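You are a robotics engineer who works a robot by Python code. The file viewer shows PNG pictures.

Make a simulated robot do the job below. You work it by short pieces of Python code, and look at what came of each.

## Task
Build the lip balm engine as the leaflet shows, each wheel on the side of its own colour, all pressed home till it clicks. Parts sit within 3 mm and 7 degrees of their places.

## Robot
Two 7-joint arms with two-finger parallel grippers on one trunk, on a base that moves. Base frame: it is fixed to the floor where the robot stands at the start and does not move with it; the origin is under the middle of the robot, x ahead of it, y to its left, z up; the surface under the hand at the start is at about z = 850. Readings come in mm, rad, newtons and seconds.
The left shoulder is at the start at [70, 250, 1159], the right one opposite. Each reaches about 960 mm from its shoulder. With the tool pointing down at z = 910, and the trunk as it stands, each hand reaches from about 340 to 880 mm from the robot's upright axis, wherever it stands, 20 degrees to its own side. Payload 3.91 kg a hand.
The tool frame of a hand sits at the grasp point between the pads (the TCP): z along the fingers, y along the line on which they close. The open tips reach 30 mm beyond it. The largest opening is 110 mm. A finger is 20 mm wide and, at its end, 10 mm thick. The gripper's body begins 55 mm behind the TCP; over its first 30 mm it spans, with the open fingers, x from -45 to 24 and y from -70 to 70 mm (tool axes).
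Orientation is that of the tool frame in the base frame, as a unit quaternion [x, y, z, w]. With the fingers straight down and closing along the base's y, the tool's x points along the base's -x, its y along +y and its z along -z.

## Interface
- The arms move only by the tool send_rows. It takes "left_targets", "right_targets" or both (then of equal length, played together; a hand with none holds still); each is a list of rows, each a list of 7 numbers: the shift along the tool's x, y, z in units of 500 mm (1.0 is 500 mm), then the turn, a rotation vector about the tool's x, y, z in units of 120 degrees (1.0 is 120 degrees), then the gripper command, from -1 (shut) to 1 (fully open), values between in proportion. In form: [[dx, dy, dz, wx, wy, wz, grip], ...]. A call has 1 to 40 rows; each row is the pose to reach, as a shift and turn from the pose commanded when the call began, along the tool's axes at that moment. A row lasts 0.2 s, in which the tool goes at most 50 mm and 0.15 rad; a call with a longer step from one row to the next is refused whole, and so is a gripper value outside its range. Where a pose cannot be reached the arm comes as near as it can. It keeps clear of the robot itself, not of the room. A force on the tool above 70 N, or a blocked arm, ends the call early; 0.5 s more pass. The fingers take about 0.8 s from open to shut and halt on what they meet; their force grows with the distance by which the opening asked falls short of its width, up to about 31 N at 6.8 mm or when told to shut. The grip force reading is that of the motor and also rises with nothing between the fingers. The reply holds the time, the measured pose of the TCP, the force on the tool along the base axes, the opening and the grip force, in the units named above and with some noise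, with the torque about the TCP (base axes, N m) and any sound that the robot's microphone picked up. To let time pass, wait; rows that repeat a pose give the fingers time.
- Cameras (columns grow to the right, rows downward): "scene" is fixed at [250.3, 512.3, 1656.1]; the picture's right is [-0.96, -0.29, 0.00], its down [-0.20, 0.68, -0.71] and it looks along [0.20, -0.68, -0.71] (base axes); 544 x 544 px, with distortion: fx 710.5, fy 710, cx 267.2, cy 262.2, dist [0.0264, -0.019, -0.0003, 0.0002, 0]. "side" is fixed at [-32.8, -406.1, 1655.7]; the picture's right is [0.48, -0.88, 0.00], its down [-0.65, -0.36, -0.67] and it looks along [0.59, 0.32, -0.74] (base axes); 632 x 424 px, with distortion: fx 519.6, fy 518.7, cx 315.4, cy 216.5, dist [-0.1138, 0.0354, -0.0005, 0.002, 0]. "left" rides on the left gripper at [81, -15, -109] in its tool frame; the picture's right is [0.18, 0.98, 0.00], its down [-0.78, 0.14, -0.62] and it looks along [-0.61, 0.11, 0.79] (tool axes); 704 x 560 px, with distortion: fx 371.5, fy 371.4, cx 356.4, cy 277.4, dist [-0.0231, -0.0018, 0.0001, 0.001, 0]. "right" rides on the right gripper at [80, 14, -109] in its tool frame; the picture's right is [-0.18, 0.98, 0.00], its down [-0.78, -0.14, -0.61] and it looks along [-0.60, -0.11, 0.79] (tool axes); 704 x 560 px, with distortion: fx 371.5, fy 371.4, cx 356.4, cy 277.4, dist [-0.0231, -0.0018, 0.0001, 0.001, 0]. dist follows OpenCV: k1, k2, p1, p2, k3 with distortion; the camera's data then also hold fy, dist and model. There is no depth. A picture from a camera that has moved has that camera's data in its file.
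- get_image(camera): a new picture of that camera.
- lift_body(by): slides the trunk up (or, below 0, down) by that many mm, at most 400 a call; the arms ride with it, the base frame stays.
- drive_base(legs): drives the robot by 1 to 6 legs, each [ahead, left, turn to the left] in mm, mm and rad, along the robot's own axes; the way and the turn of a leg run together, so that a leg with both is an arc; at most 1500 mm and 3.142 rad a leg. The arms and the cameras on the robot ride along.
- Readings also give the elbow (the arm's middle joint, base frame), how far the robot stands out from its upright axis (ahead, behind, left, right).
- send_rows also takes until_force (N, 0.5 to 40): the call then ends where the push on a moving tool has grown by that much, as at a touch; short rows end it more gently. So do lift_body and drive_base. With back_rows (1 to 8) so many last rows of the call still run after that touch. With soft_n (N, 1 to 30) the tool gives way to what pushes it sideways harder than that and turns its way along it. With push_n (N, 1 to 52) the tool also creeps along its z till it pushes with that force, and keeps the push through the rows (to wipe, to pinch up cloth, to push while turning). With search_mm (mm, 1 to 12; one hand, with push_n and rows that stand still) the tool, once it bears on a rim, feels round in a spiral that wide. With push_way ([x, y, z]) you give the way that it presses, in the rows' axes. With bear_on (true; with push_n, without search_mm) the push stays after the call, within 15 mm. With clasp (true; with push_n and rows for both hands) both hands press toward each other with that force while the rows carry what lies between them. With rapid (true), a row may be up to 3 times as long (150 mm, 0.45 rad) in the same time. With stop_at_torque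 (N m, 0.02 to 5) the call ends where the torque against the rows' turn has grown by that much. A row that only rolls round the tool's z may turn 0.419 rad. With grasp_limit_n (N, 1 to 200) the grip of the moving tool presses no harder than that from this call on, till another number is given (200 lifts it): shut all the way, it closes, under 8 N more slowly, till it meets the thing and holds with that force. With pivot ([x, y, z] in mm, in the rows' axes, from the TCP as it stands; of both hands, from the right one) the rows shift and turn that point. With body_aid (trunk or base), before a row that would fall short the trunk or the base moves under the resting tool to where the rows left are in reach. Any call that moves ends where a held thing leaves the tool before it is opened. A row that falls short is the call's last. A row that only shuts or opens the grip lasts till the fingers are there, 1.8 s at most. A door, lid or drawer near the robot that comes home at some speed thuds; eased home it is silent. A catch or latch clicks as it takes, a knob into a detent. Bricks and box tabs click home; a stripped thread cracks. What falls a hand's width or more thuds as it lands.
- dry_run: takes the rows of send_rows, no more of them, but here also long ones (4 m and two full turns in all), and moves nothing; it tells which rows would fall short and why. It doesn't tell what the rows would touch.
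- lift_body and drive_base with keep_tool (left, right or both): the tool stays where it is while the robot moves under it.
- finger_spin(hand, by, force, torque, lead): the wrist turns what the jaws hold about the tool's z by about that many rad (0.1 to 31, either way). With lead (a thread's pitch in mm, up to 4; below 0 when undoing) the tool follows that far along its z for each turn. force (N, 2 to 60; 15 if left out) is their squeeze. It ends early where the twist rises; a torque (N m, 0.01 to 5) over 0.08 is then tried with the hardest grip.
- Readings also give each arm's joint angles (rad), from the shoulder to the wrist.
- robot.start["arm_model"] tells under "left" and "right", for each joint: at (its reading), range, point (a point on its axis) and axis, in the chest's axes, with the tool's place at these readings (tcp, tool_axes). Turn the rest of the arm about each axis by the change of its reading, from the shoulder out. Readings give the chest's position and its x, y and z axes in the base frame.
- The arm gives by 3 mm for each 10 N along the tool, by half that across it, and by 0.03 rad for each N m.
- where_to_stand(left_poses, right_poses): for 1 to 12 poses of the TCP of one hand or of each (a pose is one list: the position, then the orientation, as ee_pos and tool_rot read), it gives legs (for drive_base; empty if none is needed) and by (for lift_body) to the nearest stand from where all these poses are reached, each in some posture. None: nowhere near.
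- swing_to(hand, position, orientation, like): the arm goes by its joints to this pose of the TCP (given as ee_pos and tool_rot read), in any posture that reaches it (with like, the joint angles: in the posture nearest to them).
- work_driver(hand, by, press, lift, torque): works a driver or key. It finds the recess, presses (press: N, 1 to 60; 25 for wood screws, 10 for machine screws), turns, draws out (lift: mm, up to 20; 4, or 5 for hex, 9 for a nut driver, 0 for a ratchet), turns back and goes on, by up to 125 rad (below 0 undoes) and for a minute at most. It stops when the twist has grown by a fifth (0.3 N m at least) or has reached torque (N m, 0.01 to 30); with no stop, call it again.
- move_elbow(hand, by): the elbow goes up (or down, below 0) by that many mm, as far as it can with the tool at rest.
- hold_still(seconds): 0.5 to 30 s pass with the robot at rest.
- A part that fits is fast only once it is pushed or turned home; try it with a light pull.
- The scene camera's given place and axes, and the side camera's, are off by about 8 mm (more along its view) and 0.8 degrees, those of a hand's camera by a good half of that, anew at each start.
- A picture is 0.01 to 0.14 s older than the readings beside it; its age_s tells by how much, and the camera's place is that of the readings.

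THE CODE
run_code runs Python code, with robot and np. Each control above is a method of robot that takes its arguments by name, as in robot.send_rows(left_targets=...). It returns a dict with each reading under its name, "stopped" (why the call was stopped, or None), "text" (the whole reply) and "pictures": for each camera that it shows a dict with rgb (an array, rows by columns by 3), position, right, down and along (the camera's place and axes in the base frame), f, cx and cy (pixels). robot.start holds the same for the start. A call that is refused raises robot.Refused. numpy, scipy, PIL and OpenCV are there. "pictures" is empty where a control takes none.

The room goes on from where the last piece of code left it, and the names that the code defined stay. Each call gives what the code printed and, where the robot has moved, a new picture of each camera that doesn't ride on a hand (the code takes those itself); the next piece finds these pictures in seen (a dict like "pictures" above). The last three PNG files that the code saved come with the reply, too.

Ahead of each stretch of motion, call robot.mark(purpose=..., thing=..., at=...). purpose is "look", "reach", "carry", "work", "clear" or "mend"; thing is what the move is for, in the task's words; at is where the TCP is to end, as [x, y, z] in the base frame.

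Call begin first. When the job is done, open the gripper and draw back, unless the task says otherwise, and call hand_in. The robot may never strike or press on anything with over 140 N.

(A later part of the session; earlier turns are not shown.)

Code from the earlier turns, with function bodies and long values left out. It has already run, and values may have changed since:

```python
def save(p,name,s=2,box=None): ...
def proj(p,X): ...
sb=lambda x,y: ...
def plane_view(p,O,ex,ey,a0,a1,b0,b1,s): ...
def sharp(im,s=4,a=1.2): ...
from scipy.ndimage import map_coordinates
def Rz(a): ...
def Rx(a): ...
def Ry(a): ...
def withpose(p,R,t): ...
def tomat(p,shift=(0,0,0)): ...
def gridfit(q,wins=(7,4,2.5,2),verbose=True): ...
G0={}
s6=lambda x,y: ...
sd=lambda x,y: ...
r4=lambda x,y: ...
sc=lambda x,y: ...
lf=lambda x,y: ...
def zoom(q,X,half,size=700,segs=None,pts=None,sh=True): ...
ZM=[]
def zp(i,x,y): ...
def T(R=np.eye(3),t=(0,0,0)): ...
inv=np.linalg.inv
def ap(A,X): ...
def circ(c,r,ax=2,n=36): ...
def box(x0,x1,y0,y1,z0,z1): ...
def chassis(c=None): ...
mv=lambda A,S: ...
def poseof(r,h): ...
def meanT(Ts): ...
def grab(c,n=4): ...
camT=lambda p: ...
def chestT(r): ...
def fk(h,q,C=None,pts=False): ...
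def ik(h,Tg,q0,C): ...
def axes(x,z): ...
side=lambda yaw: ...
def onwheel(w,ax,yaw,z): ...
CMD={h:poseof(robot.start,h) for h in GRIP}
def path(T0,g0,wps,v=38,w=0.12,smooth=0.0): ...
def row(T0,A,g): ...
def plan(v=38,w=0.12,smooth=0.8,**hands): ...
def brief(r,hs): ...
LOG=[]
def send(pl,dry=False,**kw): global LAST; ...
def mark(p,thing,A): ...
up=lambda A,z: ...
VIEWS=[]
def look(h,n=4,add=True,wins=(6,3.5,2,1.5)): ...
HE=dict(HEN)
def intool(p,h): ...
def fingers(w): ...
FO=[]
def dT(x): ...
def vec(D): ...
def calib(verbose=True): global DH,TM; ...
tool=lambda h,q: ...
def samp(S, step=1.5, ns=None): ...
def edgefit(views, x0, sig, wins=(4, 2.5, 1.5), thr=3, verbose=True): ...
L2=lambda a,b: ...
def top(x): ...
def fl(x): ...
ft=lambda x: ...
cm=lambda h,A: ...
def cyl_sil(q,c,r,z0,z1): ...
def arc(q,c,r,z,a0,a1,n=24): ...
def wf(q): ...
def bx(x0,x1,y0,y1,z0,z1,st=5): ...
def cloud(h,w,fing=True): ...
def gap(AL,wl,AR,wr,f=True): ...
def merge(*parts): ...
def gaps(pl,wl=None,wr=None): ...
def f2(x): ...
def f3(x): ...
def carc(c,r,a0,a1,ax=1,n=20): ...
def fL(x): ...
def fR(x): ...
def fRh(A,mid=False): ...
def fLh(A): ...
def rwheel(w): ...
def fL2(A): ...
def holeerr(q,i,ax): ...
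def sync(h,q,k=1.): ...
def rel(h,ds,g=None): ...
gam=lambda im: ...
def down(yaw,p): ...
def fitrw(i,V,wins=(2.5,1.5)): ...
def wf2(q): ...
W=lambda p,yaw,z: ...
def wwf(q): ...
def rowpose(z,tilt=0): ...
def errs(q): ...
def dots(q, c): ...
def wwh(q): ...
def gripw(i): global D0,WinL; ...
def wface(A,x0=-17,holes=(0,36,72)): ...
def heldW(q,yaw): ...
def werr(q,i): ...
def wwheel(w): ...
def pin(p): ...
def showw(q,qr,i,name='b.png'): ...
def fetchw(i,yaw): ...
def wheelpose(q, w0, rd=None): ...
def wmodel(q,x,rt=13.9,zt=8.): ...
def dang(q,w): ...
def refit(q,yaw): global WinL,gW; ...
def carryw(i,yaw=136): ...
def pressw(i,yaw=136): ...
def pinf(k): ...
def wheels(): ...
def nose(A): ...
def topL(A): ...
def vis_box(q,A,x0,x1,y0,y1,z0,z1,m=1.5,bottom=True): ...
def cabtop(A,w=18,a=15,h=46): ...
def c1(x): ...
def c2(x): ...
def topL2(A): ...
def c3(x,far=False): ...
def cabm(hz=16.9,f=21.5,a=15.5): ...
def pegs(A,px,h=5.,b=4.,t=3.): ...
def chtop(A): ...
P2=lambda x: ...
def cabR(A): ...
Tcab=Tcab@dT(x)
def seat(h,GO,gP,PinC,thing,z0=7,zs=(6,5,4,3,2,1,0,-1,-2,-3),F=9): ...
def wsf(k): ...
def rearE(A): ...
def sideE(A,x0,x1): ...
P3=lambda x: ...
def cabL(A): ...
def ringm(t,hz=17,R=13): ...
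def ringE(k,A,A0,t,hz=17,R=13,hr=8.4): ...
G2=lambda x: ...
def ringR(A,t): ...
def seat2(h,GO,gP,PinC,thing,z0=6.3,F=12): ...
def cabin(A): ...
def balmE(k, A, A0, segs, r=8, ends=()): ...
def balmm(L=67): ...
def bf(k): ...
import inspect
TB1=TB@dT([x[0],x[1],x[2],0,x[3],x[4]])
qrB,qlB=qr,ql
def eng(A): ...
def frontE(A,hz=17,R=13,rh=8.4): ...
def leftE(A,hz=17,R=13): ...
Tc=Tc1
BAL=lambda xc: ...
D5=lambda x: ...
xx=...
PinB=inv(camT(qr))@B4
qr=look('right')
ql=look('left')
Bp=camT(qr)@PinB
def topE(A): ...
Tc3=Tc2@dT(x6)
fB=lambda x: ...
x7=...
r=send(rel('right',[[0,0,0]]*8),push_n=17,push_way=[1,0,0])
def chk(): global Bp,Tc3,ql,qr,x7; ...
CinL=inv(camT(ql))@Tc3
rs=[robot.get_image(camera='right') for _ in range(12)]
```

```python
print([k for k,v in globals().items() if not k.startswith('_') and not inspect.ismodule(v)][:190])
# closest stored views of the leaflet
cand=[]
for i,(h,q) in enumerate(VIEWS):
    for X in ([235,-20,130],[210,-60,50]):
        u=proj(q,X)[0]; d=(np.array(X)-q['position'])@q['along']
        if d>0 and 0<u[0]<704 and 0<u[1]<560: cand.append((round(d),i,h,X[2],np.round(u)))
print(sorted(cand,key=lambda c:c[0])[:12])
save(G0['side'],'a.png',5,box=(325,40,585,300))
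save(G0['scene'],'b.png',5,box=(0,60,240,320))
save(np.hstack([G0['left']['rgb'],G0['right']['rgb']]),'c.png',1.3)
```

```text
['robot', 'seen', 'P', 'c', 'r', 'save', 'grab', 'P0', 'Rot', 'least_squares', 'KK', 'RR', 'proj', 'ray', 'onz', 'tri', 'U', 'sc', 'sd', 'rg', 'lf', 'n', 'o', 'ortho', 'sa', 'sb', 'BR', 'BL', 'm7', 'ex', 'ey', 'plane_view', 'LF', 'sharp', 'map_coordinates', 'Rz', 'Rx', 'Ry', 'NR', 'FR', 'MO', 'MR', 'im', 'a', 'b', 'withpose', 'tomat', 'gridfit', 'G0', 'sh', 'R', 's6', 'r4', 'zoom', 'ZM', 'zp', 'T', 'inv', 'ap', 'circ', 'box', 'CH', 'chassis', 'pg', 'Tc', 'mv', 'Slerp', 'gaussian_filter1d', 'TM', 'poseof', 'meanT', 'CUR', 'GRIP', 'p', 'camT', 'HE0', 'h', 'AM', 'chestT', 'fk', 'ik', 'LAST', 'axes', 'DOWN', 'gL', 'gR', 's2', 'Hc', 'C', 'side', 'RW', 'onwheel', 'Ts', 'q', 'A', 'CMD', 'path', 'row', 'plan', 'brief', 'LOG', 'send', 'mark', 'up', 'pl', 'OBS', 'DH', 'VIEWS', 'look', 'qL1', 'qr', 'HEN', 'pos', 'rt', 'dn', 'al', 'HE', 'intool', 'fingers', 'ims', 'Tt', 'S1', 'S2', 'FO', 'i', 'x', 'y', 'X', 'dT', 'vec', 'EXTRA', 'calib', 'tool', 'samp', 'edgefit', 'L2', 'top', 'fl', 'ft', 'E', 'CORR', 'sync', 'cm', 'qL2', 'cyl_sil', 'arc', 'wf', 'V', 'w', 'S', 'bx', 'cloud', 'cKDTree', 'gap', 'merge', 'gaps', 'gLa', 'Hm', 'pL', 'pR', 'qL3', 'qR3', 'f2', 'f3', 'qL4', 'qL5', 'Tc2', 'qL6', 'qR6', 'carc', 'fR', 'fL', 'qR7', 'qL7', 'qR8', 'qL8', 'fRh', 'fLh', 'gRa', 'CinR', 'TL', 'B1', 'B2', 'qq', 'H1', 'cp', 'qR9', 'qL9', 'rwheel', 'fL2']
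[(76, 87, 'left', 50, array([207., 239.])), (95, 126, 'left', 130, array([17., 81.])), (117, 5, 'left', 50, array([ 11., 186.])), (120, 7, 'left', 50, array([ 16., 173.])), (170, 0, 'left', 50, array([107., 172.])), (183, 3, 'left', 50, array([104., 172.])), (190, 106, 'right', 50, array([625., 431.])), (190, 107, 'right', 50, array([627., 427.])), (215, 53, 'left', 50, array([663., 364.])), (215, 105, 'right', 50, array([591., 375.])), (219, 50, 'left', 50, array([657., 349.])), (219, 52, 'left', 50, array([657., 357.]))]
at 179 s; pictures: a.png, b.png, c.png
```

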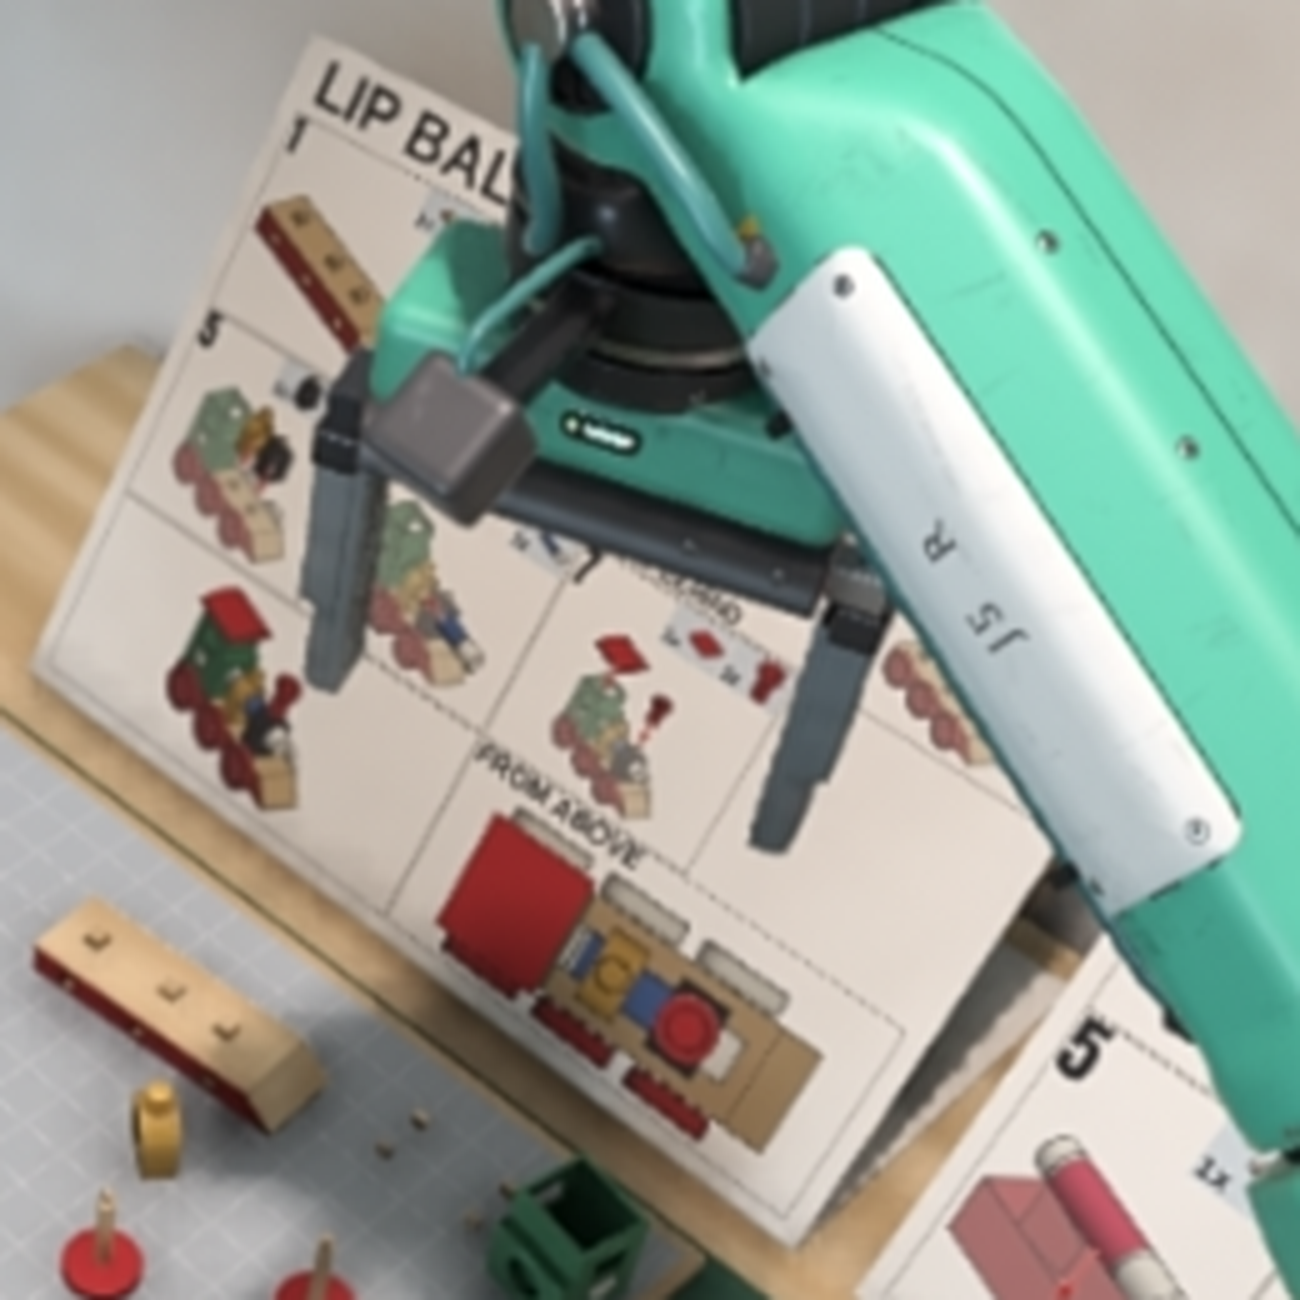

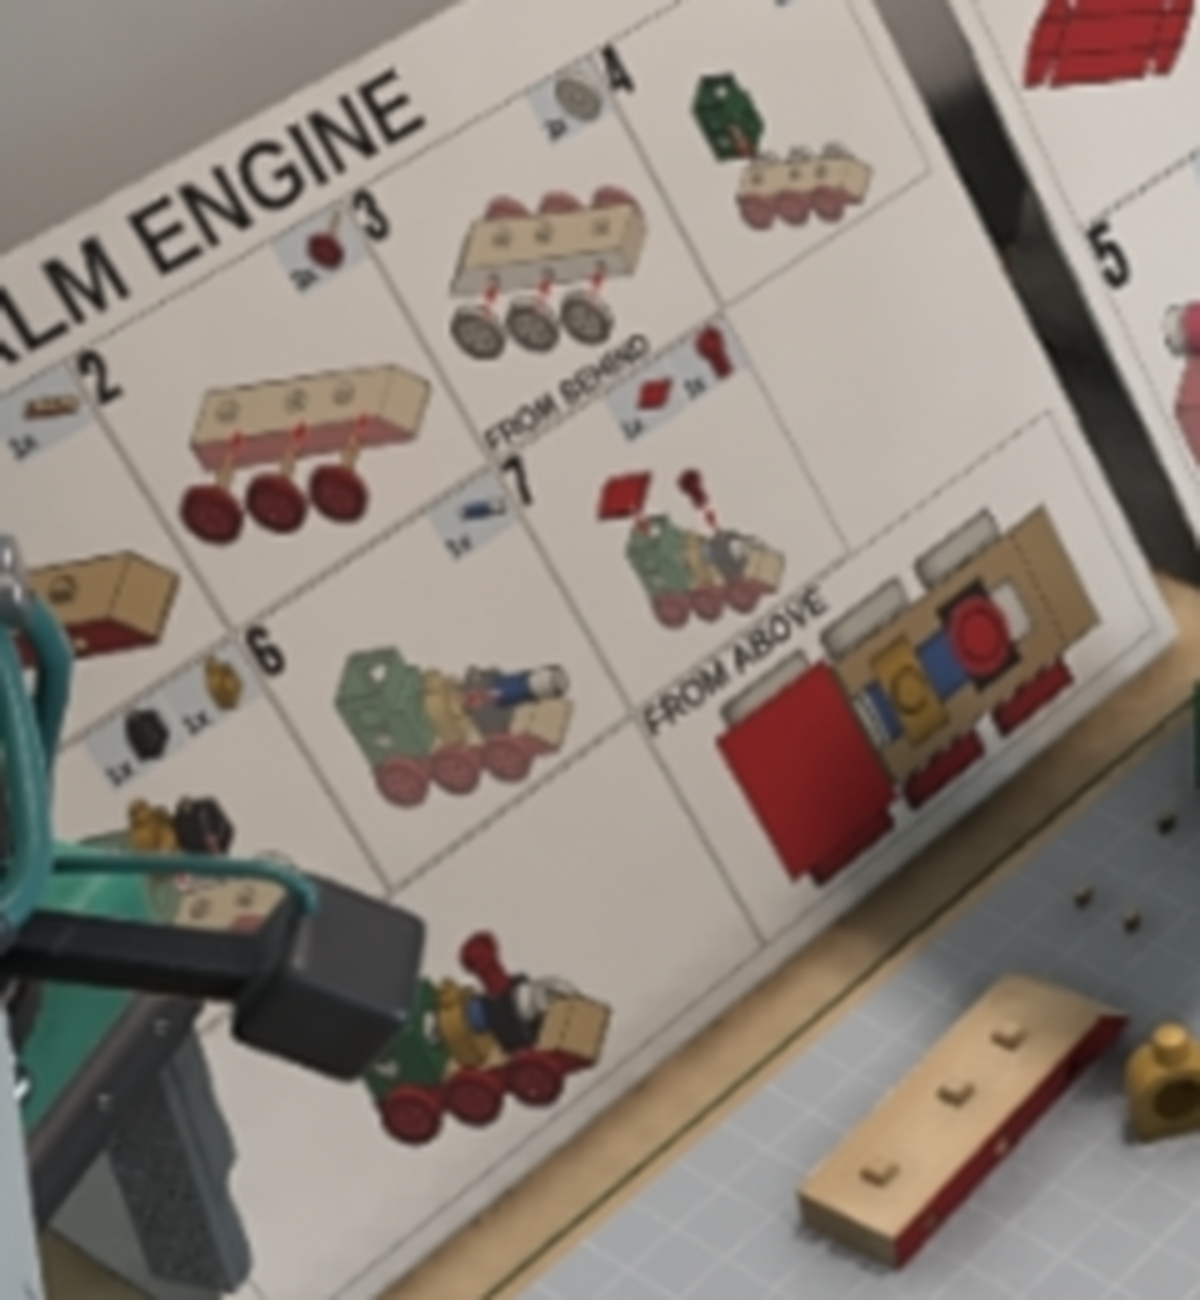

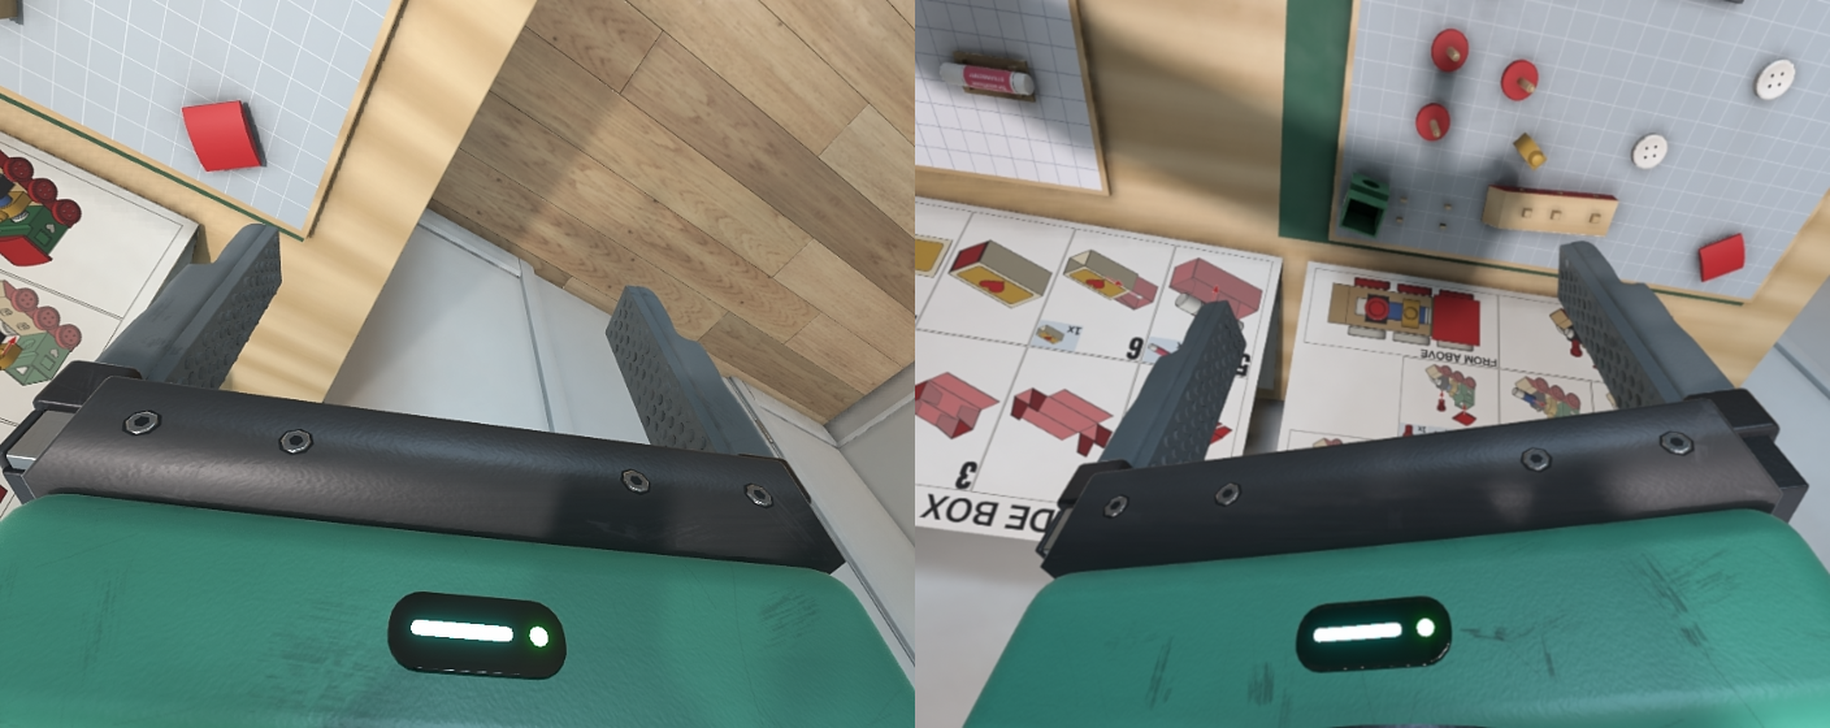

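```python
ex_=Tc3[:3,0].copy(); ex_[2]=0
pl=rel('right',[ex_*d for d in (2,4.5,6.5,7.7,8.6,8.6,8.6)])
mark('work','lip balm',pl['right'][-1][0])
r=send(pl)
print(r.get('heard'),r['left_ft_force'])
chk()
```

```text
t 180.3 stopped: None {'left_mean force': [0.15, 2.29, 2.97], 'right_mean force': [0.4, -0.4, 0.36], "right joints allow a turn about the tool's z of": [2.967, -3.491]}
  right mat [-99.54 -51.47  64.79] F [0.1, 0.4, 0.4] Tq [-0.05, -0.03, -0.02] w 14.5 gf 20.8 err [1.66 4.25 1.  ] [ 0.98 -0.57  0.01]
None [1.1, 2.5, 3.0]
grid n 403 med px 0.057 inl 0.96 [-90.43  33.21 177.54]
right vs predicted [-1.51  0.71 -0.89] [-0.03 -0.07  0.05]
grid n 576 med px 0.050 inl 0.97 [-90.09 118.65 180.24]
left vs predicted [-0.64  0.01  0.44] [-0.07 -0.11 -0.05]
fit [-0.04  0.02 -0.    0.02  0.01 -0.  ] sd [0.05 0.07 0.06 0.09 0.04 0.07] n [160, 100] med 0.20
by hand: cap [83.35 -0.39 32.28] base [16.35 -0.44 32.  ] engine moved [-1.13  0.35  0.2   0.2   0.01 -0.09]
fit [83.51 -0.44 33.06] sd [0.05 0.09 0.18] n [21] med 0.14
at 180 s; pictures: scene, side, a.png
```

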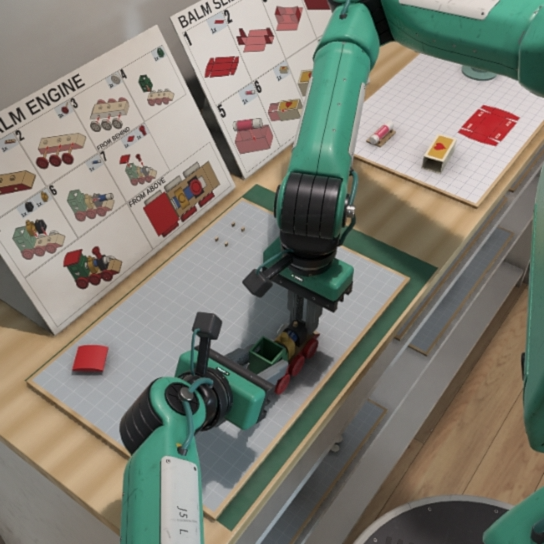

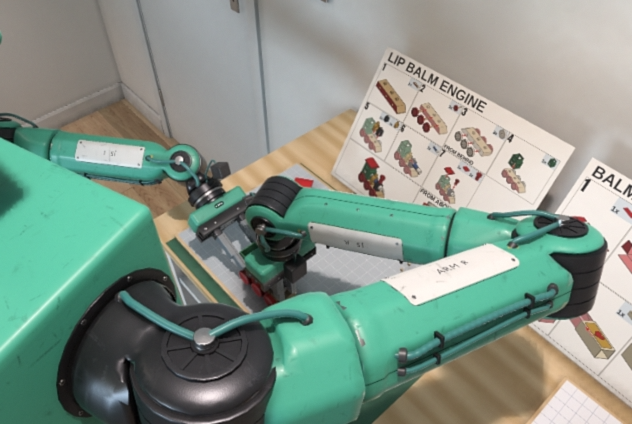

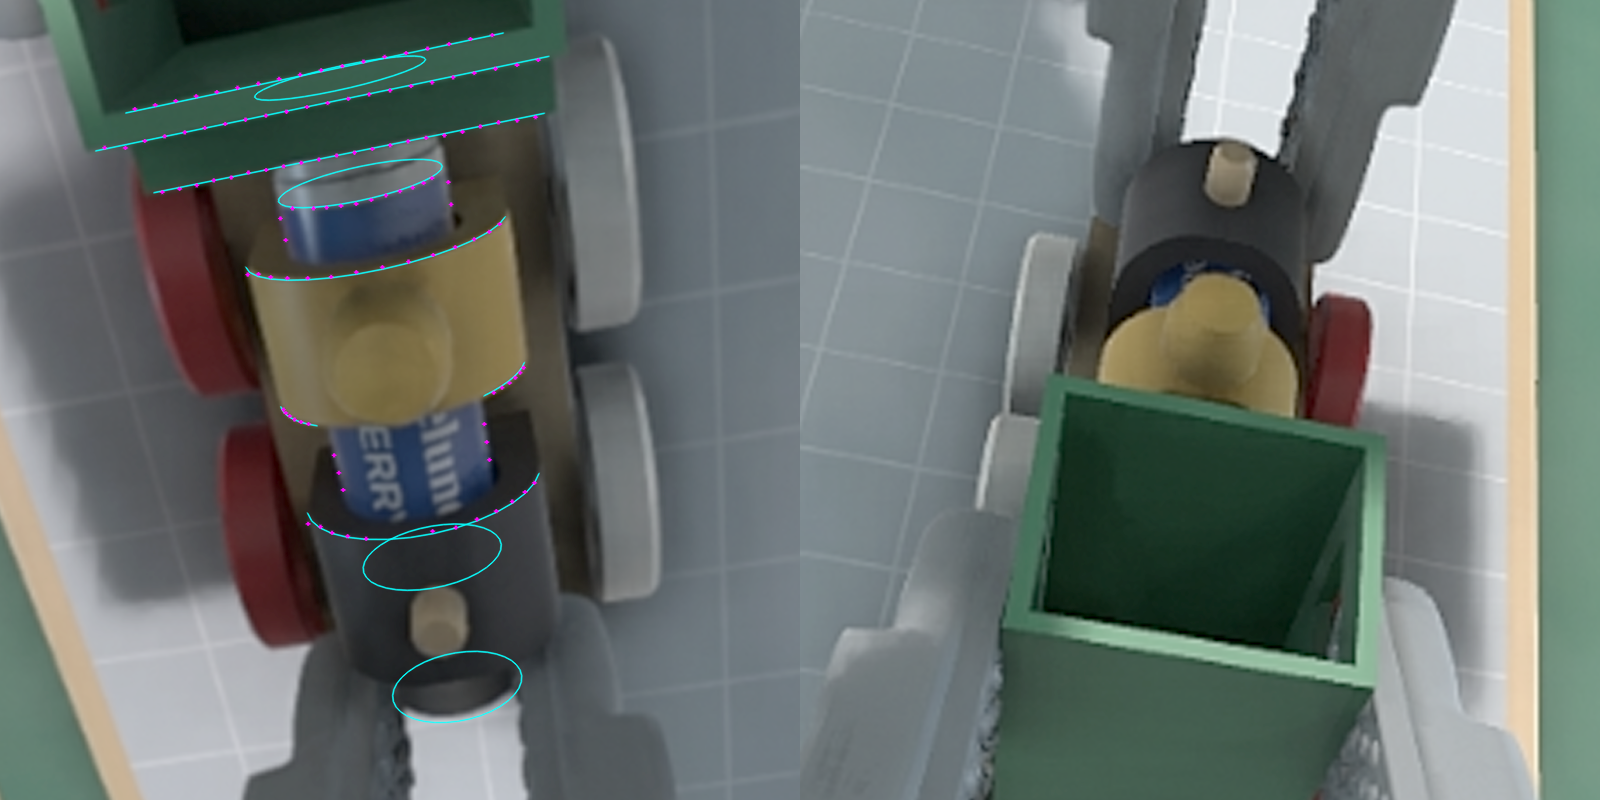

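```python
print(FO)
V_=[VIEWS[i][1] for i in (131,133,135,137,139,141)]
for q in V_:
    A=camT(q)@PinB
    xa,_=edgefit([(q,lambda x:mv(A@T(t=[x[0],0,0]),[carc([0.5,0,0],7.8,55,125,0,14)]))],[0],[5],wins=(3,2,1.5),verbose=False)
    xb,_=edgefit([(q,lambda x:balmE(q,A@T(t=[x[0],0,0]),None,[],8.1,[(57.4,8.1,0)]))],[0],[5],wins=(3,2,1.5),verbose=False)
    print('cap edge',xa,'label edge',xb)
ZM.clear()
tR=tool('right',qrB)
fm=lambda A,w:mv(A,[s for sg in (-1,1) for s in box(-10,10,sg*w/2,sg*(w/2+10),0,30)])
save(np.hstack([gam(zoom(qlB,ap(TB1,[10,0,5]),30,800,segs=fm(tR,14.5)+mv(TB1,balmm()))),gam(zoom(qlB,ap(TB1,[10,0,5]),30,800))]),'a.png',1)
save(np.hstack([gam(zoom(qrB,ap(TB1,[5,0,5]),30,800,segs=fm(tR,14.5)+mv(TB1,balmm()))),gam(gam(zoom(qrB,ap(TB1,[5,0,5]),30,800)))]),'b.png',1)
q=VIEWS[139][1]; q2=VIEWS[140][1]; tR=tool('right',q)
save(np.hstack([gam(gam(zoom(q,ap(tR,[8,0,20]),25,800))),gam(gam(zoom(q2,ap(tR,[8,0,20]),25,800)))]),'c.png',1)
```

```text
[('left', array([ 10., -55.,  30.]), array([214.07, 174.21])), ('left', array([-10., -55.,  30.]), array([216.59, 216.41])), ('left', array([10., 55., 30.]), array([481.12, 219.14])), ('left', array([-10.,  55.,  30.]), array([465.33, 256.29])), ('left', array([ 10. , -28.6,  30. ]), array([281.14, 185.27])), ('left', array([10. , 28.6, 30. ]), array([421.74, 209.07])), ('left', array([-10. ,  28.6,  30. ]), array([409.58, 247.52])), ('right', array([ 10., -55.,  30.]), array([239.86, 230.46])), ('right', array([-10., -55.,  30.]), array([255.23, 265.05])), ('right', array([10., 55., 30.]), array([495.74, 188.3 ])), ('right', array([-10.,  55.,  30.]), array([494.27, 228.98]))]
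cap edge [-0.23] label edge [-0.01]
cap edge [0.21] label edge [-0.01]
cap edge [0.17] label edge [-0.14]
cap edge [0.11] label edge [-0.26]
cap edge [-0.08] label edge [-0.56]
cap edge [-0.07] label edge [-0.39]
at 180 s; pictures: a.png, b.png, c.png
```

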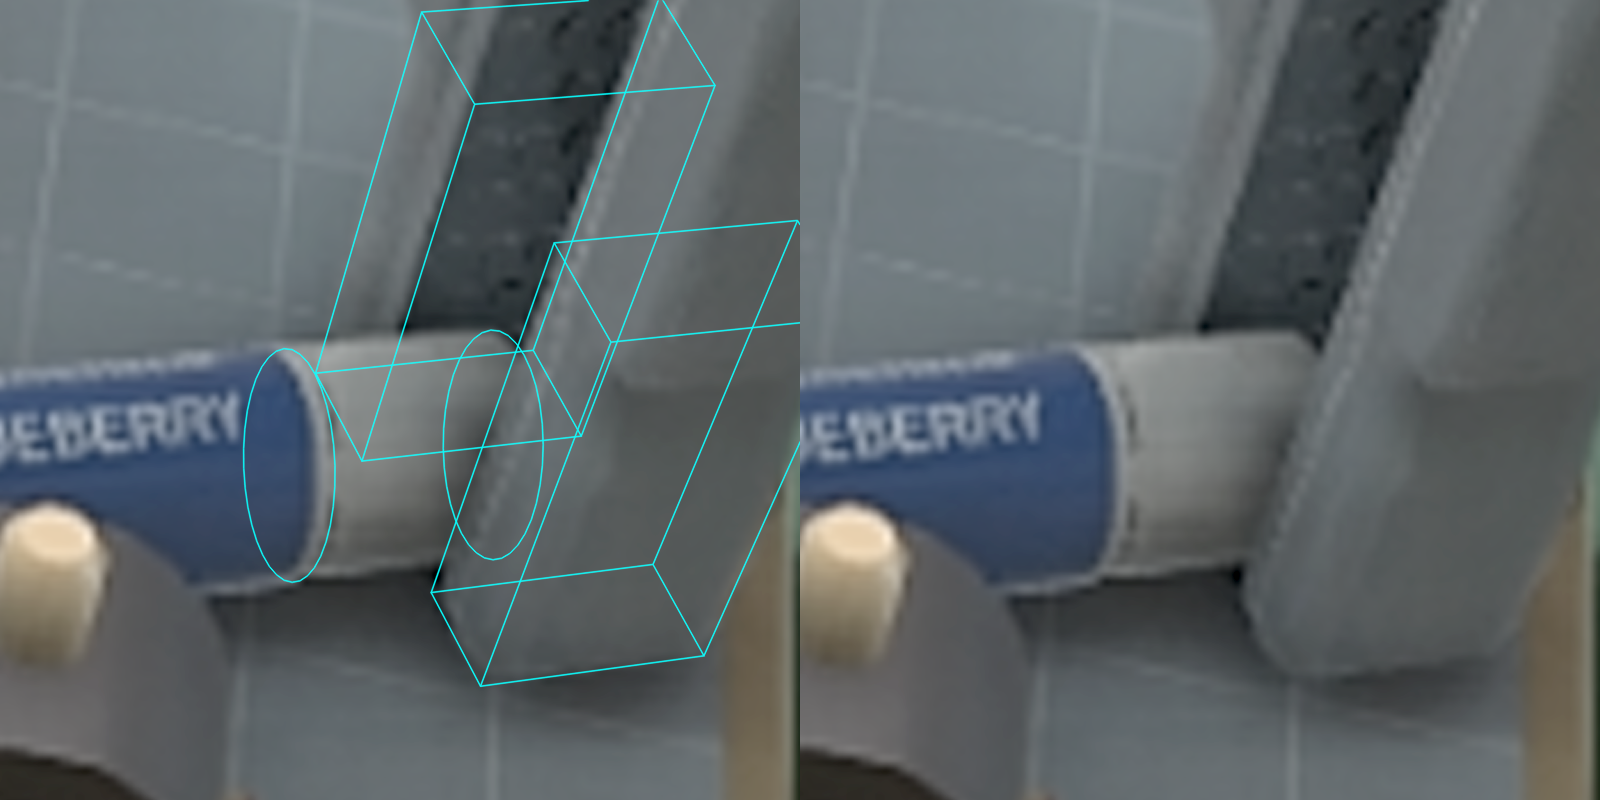

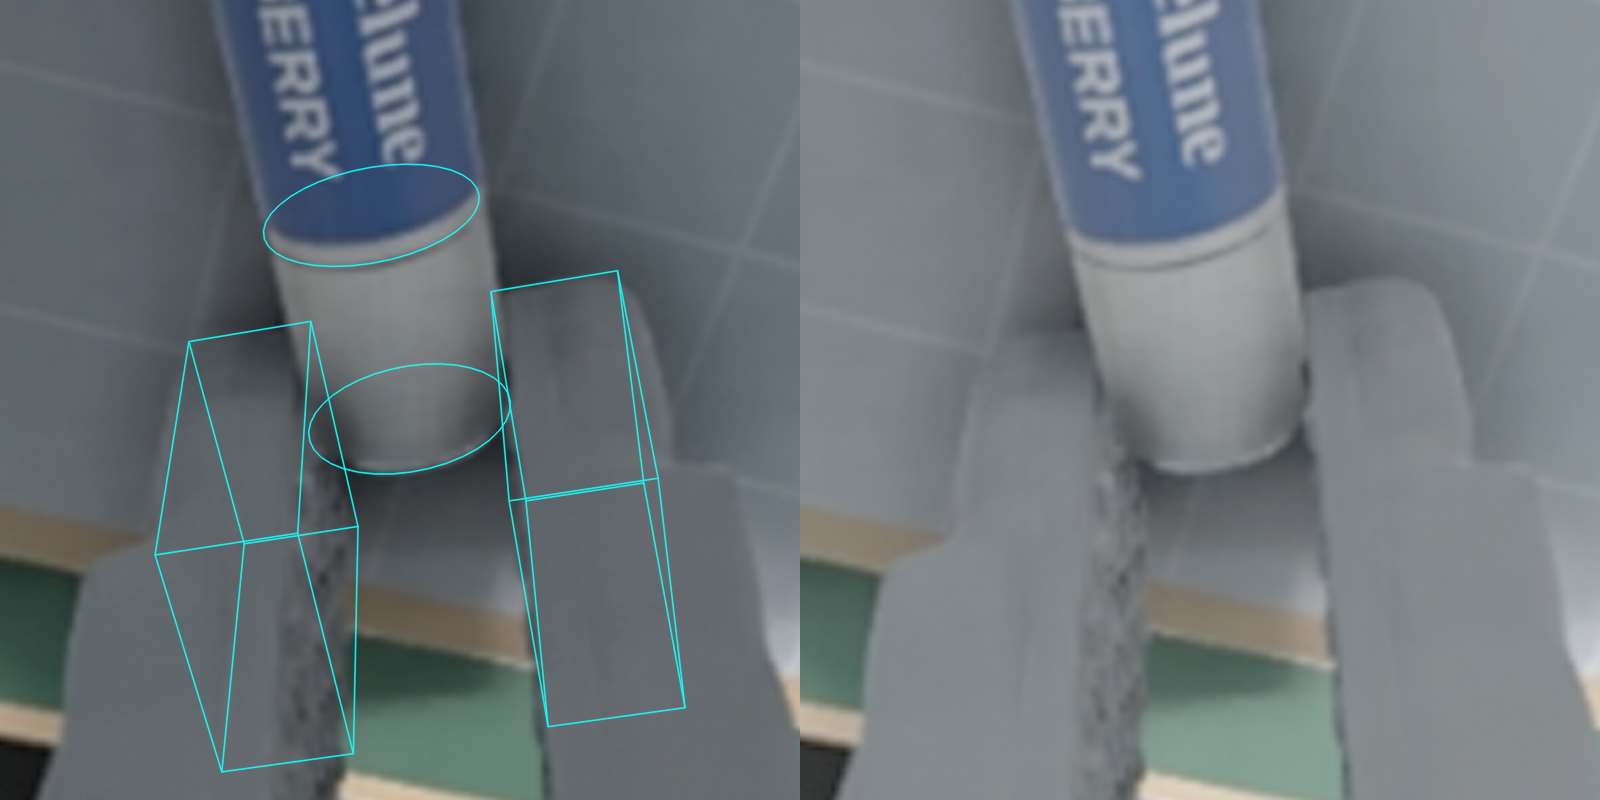

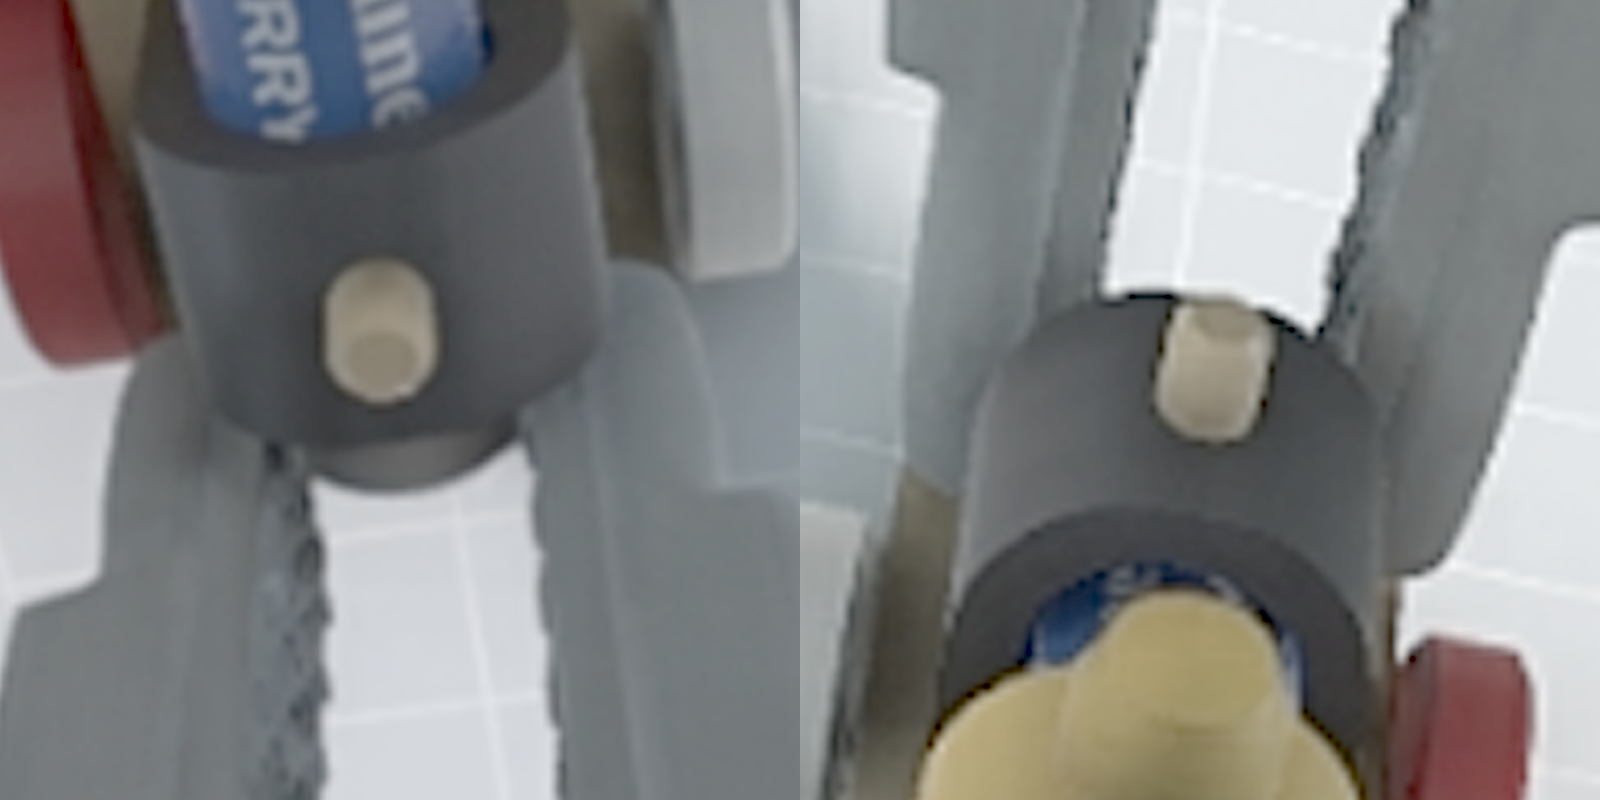

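```python
for i in (131,133):
    q=VIEWS[i][1]; A=camT(q)@PinB
    xs_=np.arange(64,71,.1); 
    pr=np.mean([map_coordinates(np.asarray(q['rgb'],float).mean(2),proj(q,ap(A,np.c_[xs_,np.full(len(xs_),y),np.zeros(len(xs_))]))[:,::-1].T,order=3) for y in (-5,-4,4,5)],0)
    print(ap(inv(A),q['position']),xs_[np.argmin(np.gradient(pr))])
ZM.clear()
ims=[gam(zoom(qlB,ap(TB1,[60,0,0]),16,500,segs=mv(TB1@D5(xx),[circ([x,0,0],8,0) for x in (57.4,67)]))),gam(zoom(qlB,ap(TB1,[60,0,0]),16,500)),gam(zoom(VIEWS[133][1],ap(camT(VIEWS[133][1])@PinB,[60,0,0]),16,500,segs=mv(camT(VIEWS[133][1])@PinB,[circ([x,0,0],8,0) for x in (57.4,67)])))]
save(np.hstack(ims),'a.png',1)
cand=[]
for i,(h,q) in enumerate(VIEWS[:93]):
    X=ap(Tcab,[21.5,0,17]); u=proj(q,X)[0]; v=q['position']-X; d=-v@q['along']; c=v@Tcab[:3,0]/np.linalg.norm(v)
    if d>0 and 0<u[0]<704 and 0<u[1]<320 and c>.15: cand.append((round(d),i,h,round(c,2),np.round(u)))
print(sorted(cand,key=lambda c:c[0]/c[3])[:10])
ims=[gam(gam(zoom(VIEWS[c[1]][1],ap(Tcab,[21.5,0,17]),20,500,segs=s))) for c in sorted(cand,key=lambda c:c[0]/c[3])[:7:3] for s in (None,mv(Tcab,[circ([21.5,0,17],8.6,0),circ([15.5,0,17],8.6,0)]))]
save(np.vstack([np.hstack(ims[0::2]),np.hstack(ims[1::2])]),'b.png',1)
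for L in LOG:
    if L.get('heard'): print(L['t'],L['heard'],L['stopped'],L.get('left_ft_force'),L.get('right_ft_force'))
```

```text
[ 81.62 -10.79 136.98] 68.49999999999974
[ 81.62 -10.79 136.98] 67.4999999999998
[(253, 31, 'left', np.float64(0.72), array([252., 318.])), (148, 92, 'right', np.float64(0.41), array([359., 189.])), (229, 53, 'left', np.float64(0.61), array([332., 309.])), (234, 52, 'left', np.float64(0.6), array([332., 303.])), (236, 50, 'left', np.float64(0.59), array([333., 296.])), (252, 14, 'right', np.float64(0.61), array([377., 315.])), (262, 28, 'right', np.float64(0.62), array([375., 316.])), (249, 41, 'right', np.float64(0.52), array([422., 318.])), (251, 39, 'right', np.float64(0.51), array([418., 313.])), (255, 74, 'right', np.float64(0.5), array([417., 306.]))]
63.9 snap None [0.7, -0.6, 4.6] [-0.1, -0.4, -0.1]
76.8 snap stopped in row 10 (left hand): the force on the tool changed by as much as was asked; the commanded pose now lies on the row's line, as far along as the tool got [0.5, 0.2, 0.3] [0.7, 0.2, -0.1]
86.7 snap None [1.6, -0.1, 5.1] [0.6, 0.1, -0.3]
134.4 snap stopped in row 3 (right hand): it sank and bears again, or is held from two sides; the commanded pose is now the measured one [0.6, -0.4, -0.4] [1.2, -0.2, 0.5]
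147.6 snap stopped in row 3 (right hand): it sank and bears again, or is held from two sides; the commanded pose is now the measured one [-0.3, 0.9, 0.3] [-1.0, -0.7, 2.2]
162.6 snap stopped in row 3 (right hand): it sank and bears again, or is held from two sides; the commanded pose is now the measured one [0.7, -0.2, 0.0] [-0.3, -0.5, 1.5]
at 180 s; pictures: a.png, b.png
```

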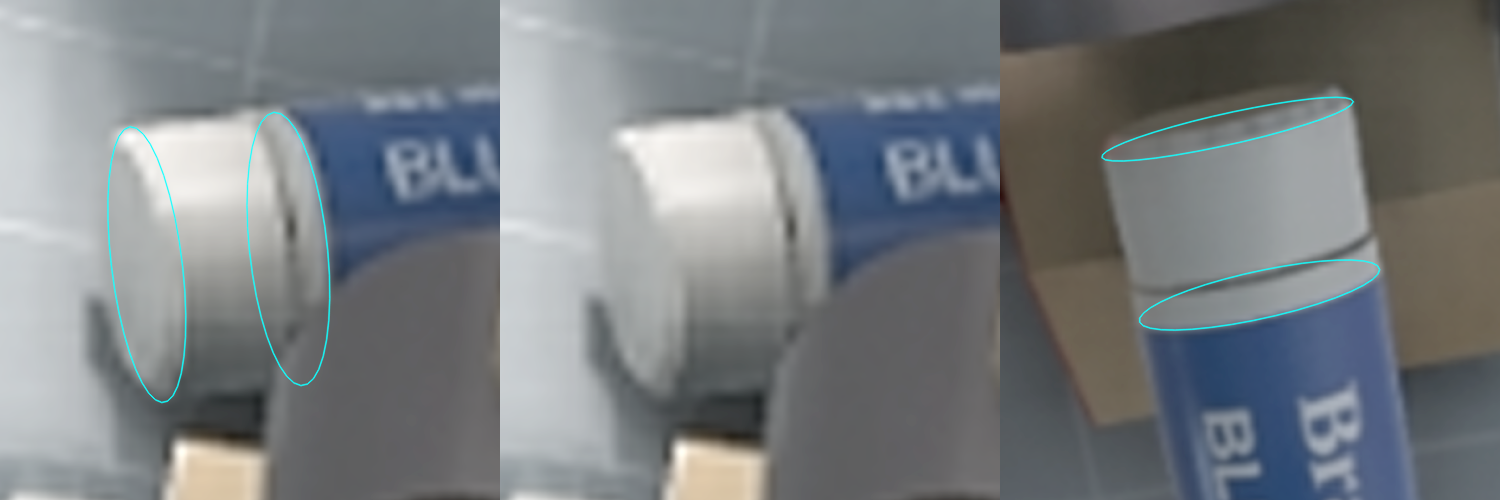

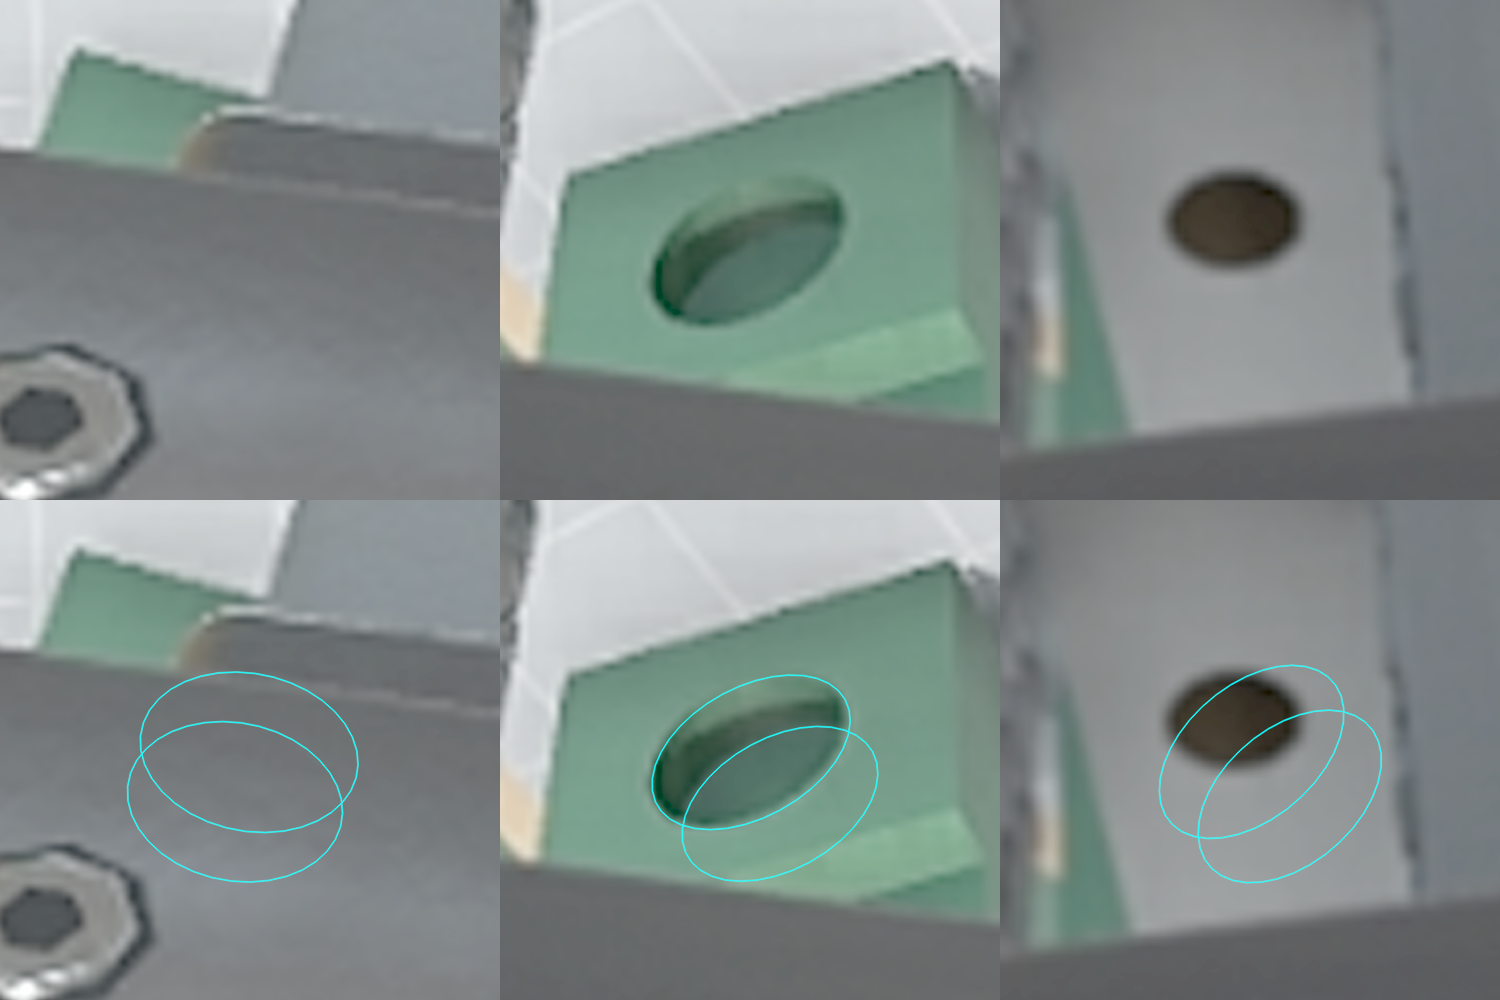

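```python
PinB=PinB@T(t=[-.25,0,0]); gBa=inv(HE['right']@PinB)
sync('right',qr,.9)
BAL3=lambda xc:Tc3@T(Rz(180),[xc,0,32.9])
xs=[86,90,93,93,90,86,83,80.5,78,76,74.5,73.8,73.8,73.8,76,79,81]
pl={'right':[(cm('right',BAL3(a)@gBa),0.) for a in xs]}
gaps(pl,36,15)
mark('work','lip balm',pl['right'][-1][0])
r=send(pl,until_force=25)
print(r.get('heard'),r['left_ft_force'])
chk()
```

```text
right corr [-3.22  0.13  0.38  0.06 -0.88  0.23]
gaps [30, 34, 37, 37, 34, 30, 27, 25, 22, 20, 19, 18, 18, 18, 20, 23, 25]
t 184.2 stopped: None {"right joints allow a turn about the tool's z of": [2.967, -3.665]}
  right mat [-99.07 -49.18  64.29] F [0.1, -2.9, -1.1] Tq [-0.11, 0.0, -0.04] w 14.5 gf 21.2 err [ 1.68  3.53 -0.06] [ 0.51 -0.56  0.03]
None [2.1, 4.0, 3.1]
grid n 411 med px 0.057 inl 0.95 [-90.53  36.02 177.44]
right vs predicted [-1.22  0.67 -1.16] [ 0.04 -0.14 -0.01]
grid n 591 med px 0.051 inl 0.97 [-89.99 119.48 180.33]
left vs predicted [-0.86 -0.34 -0.18] [ 0.09 -0.06  0.01]
fit [-0.07 -0.02  0.02 -0.03 -0.03  0.04] sd [0.05 0.07 0.07 0.08 0.05 0.06] n [161, 101] med 0.20
by hand: cap [81.98  0.02 32.27] base [14.99  0.21 31.87] engine moved [-2.26  0.58  0.18  0.17  0.06  0.01]
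fit [81.22  0.28 33.02] sd [0.05 0.08 0.17] n [23] med 0.22
at 184 s; pictures: scene, side, a.png
```

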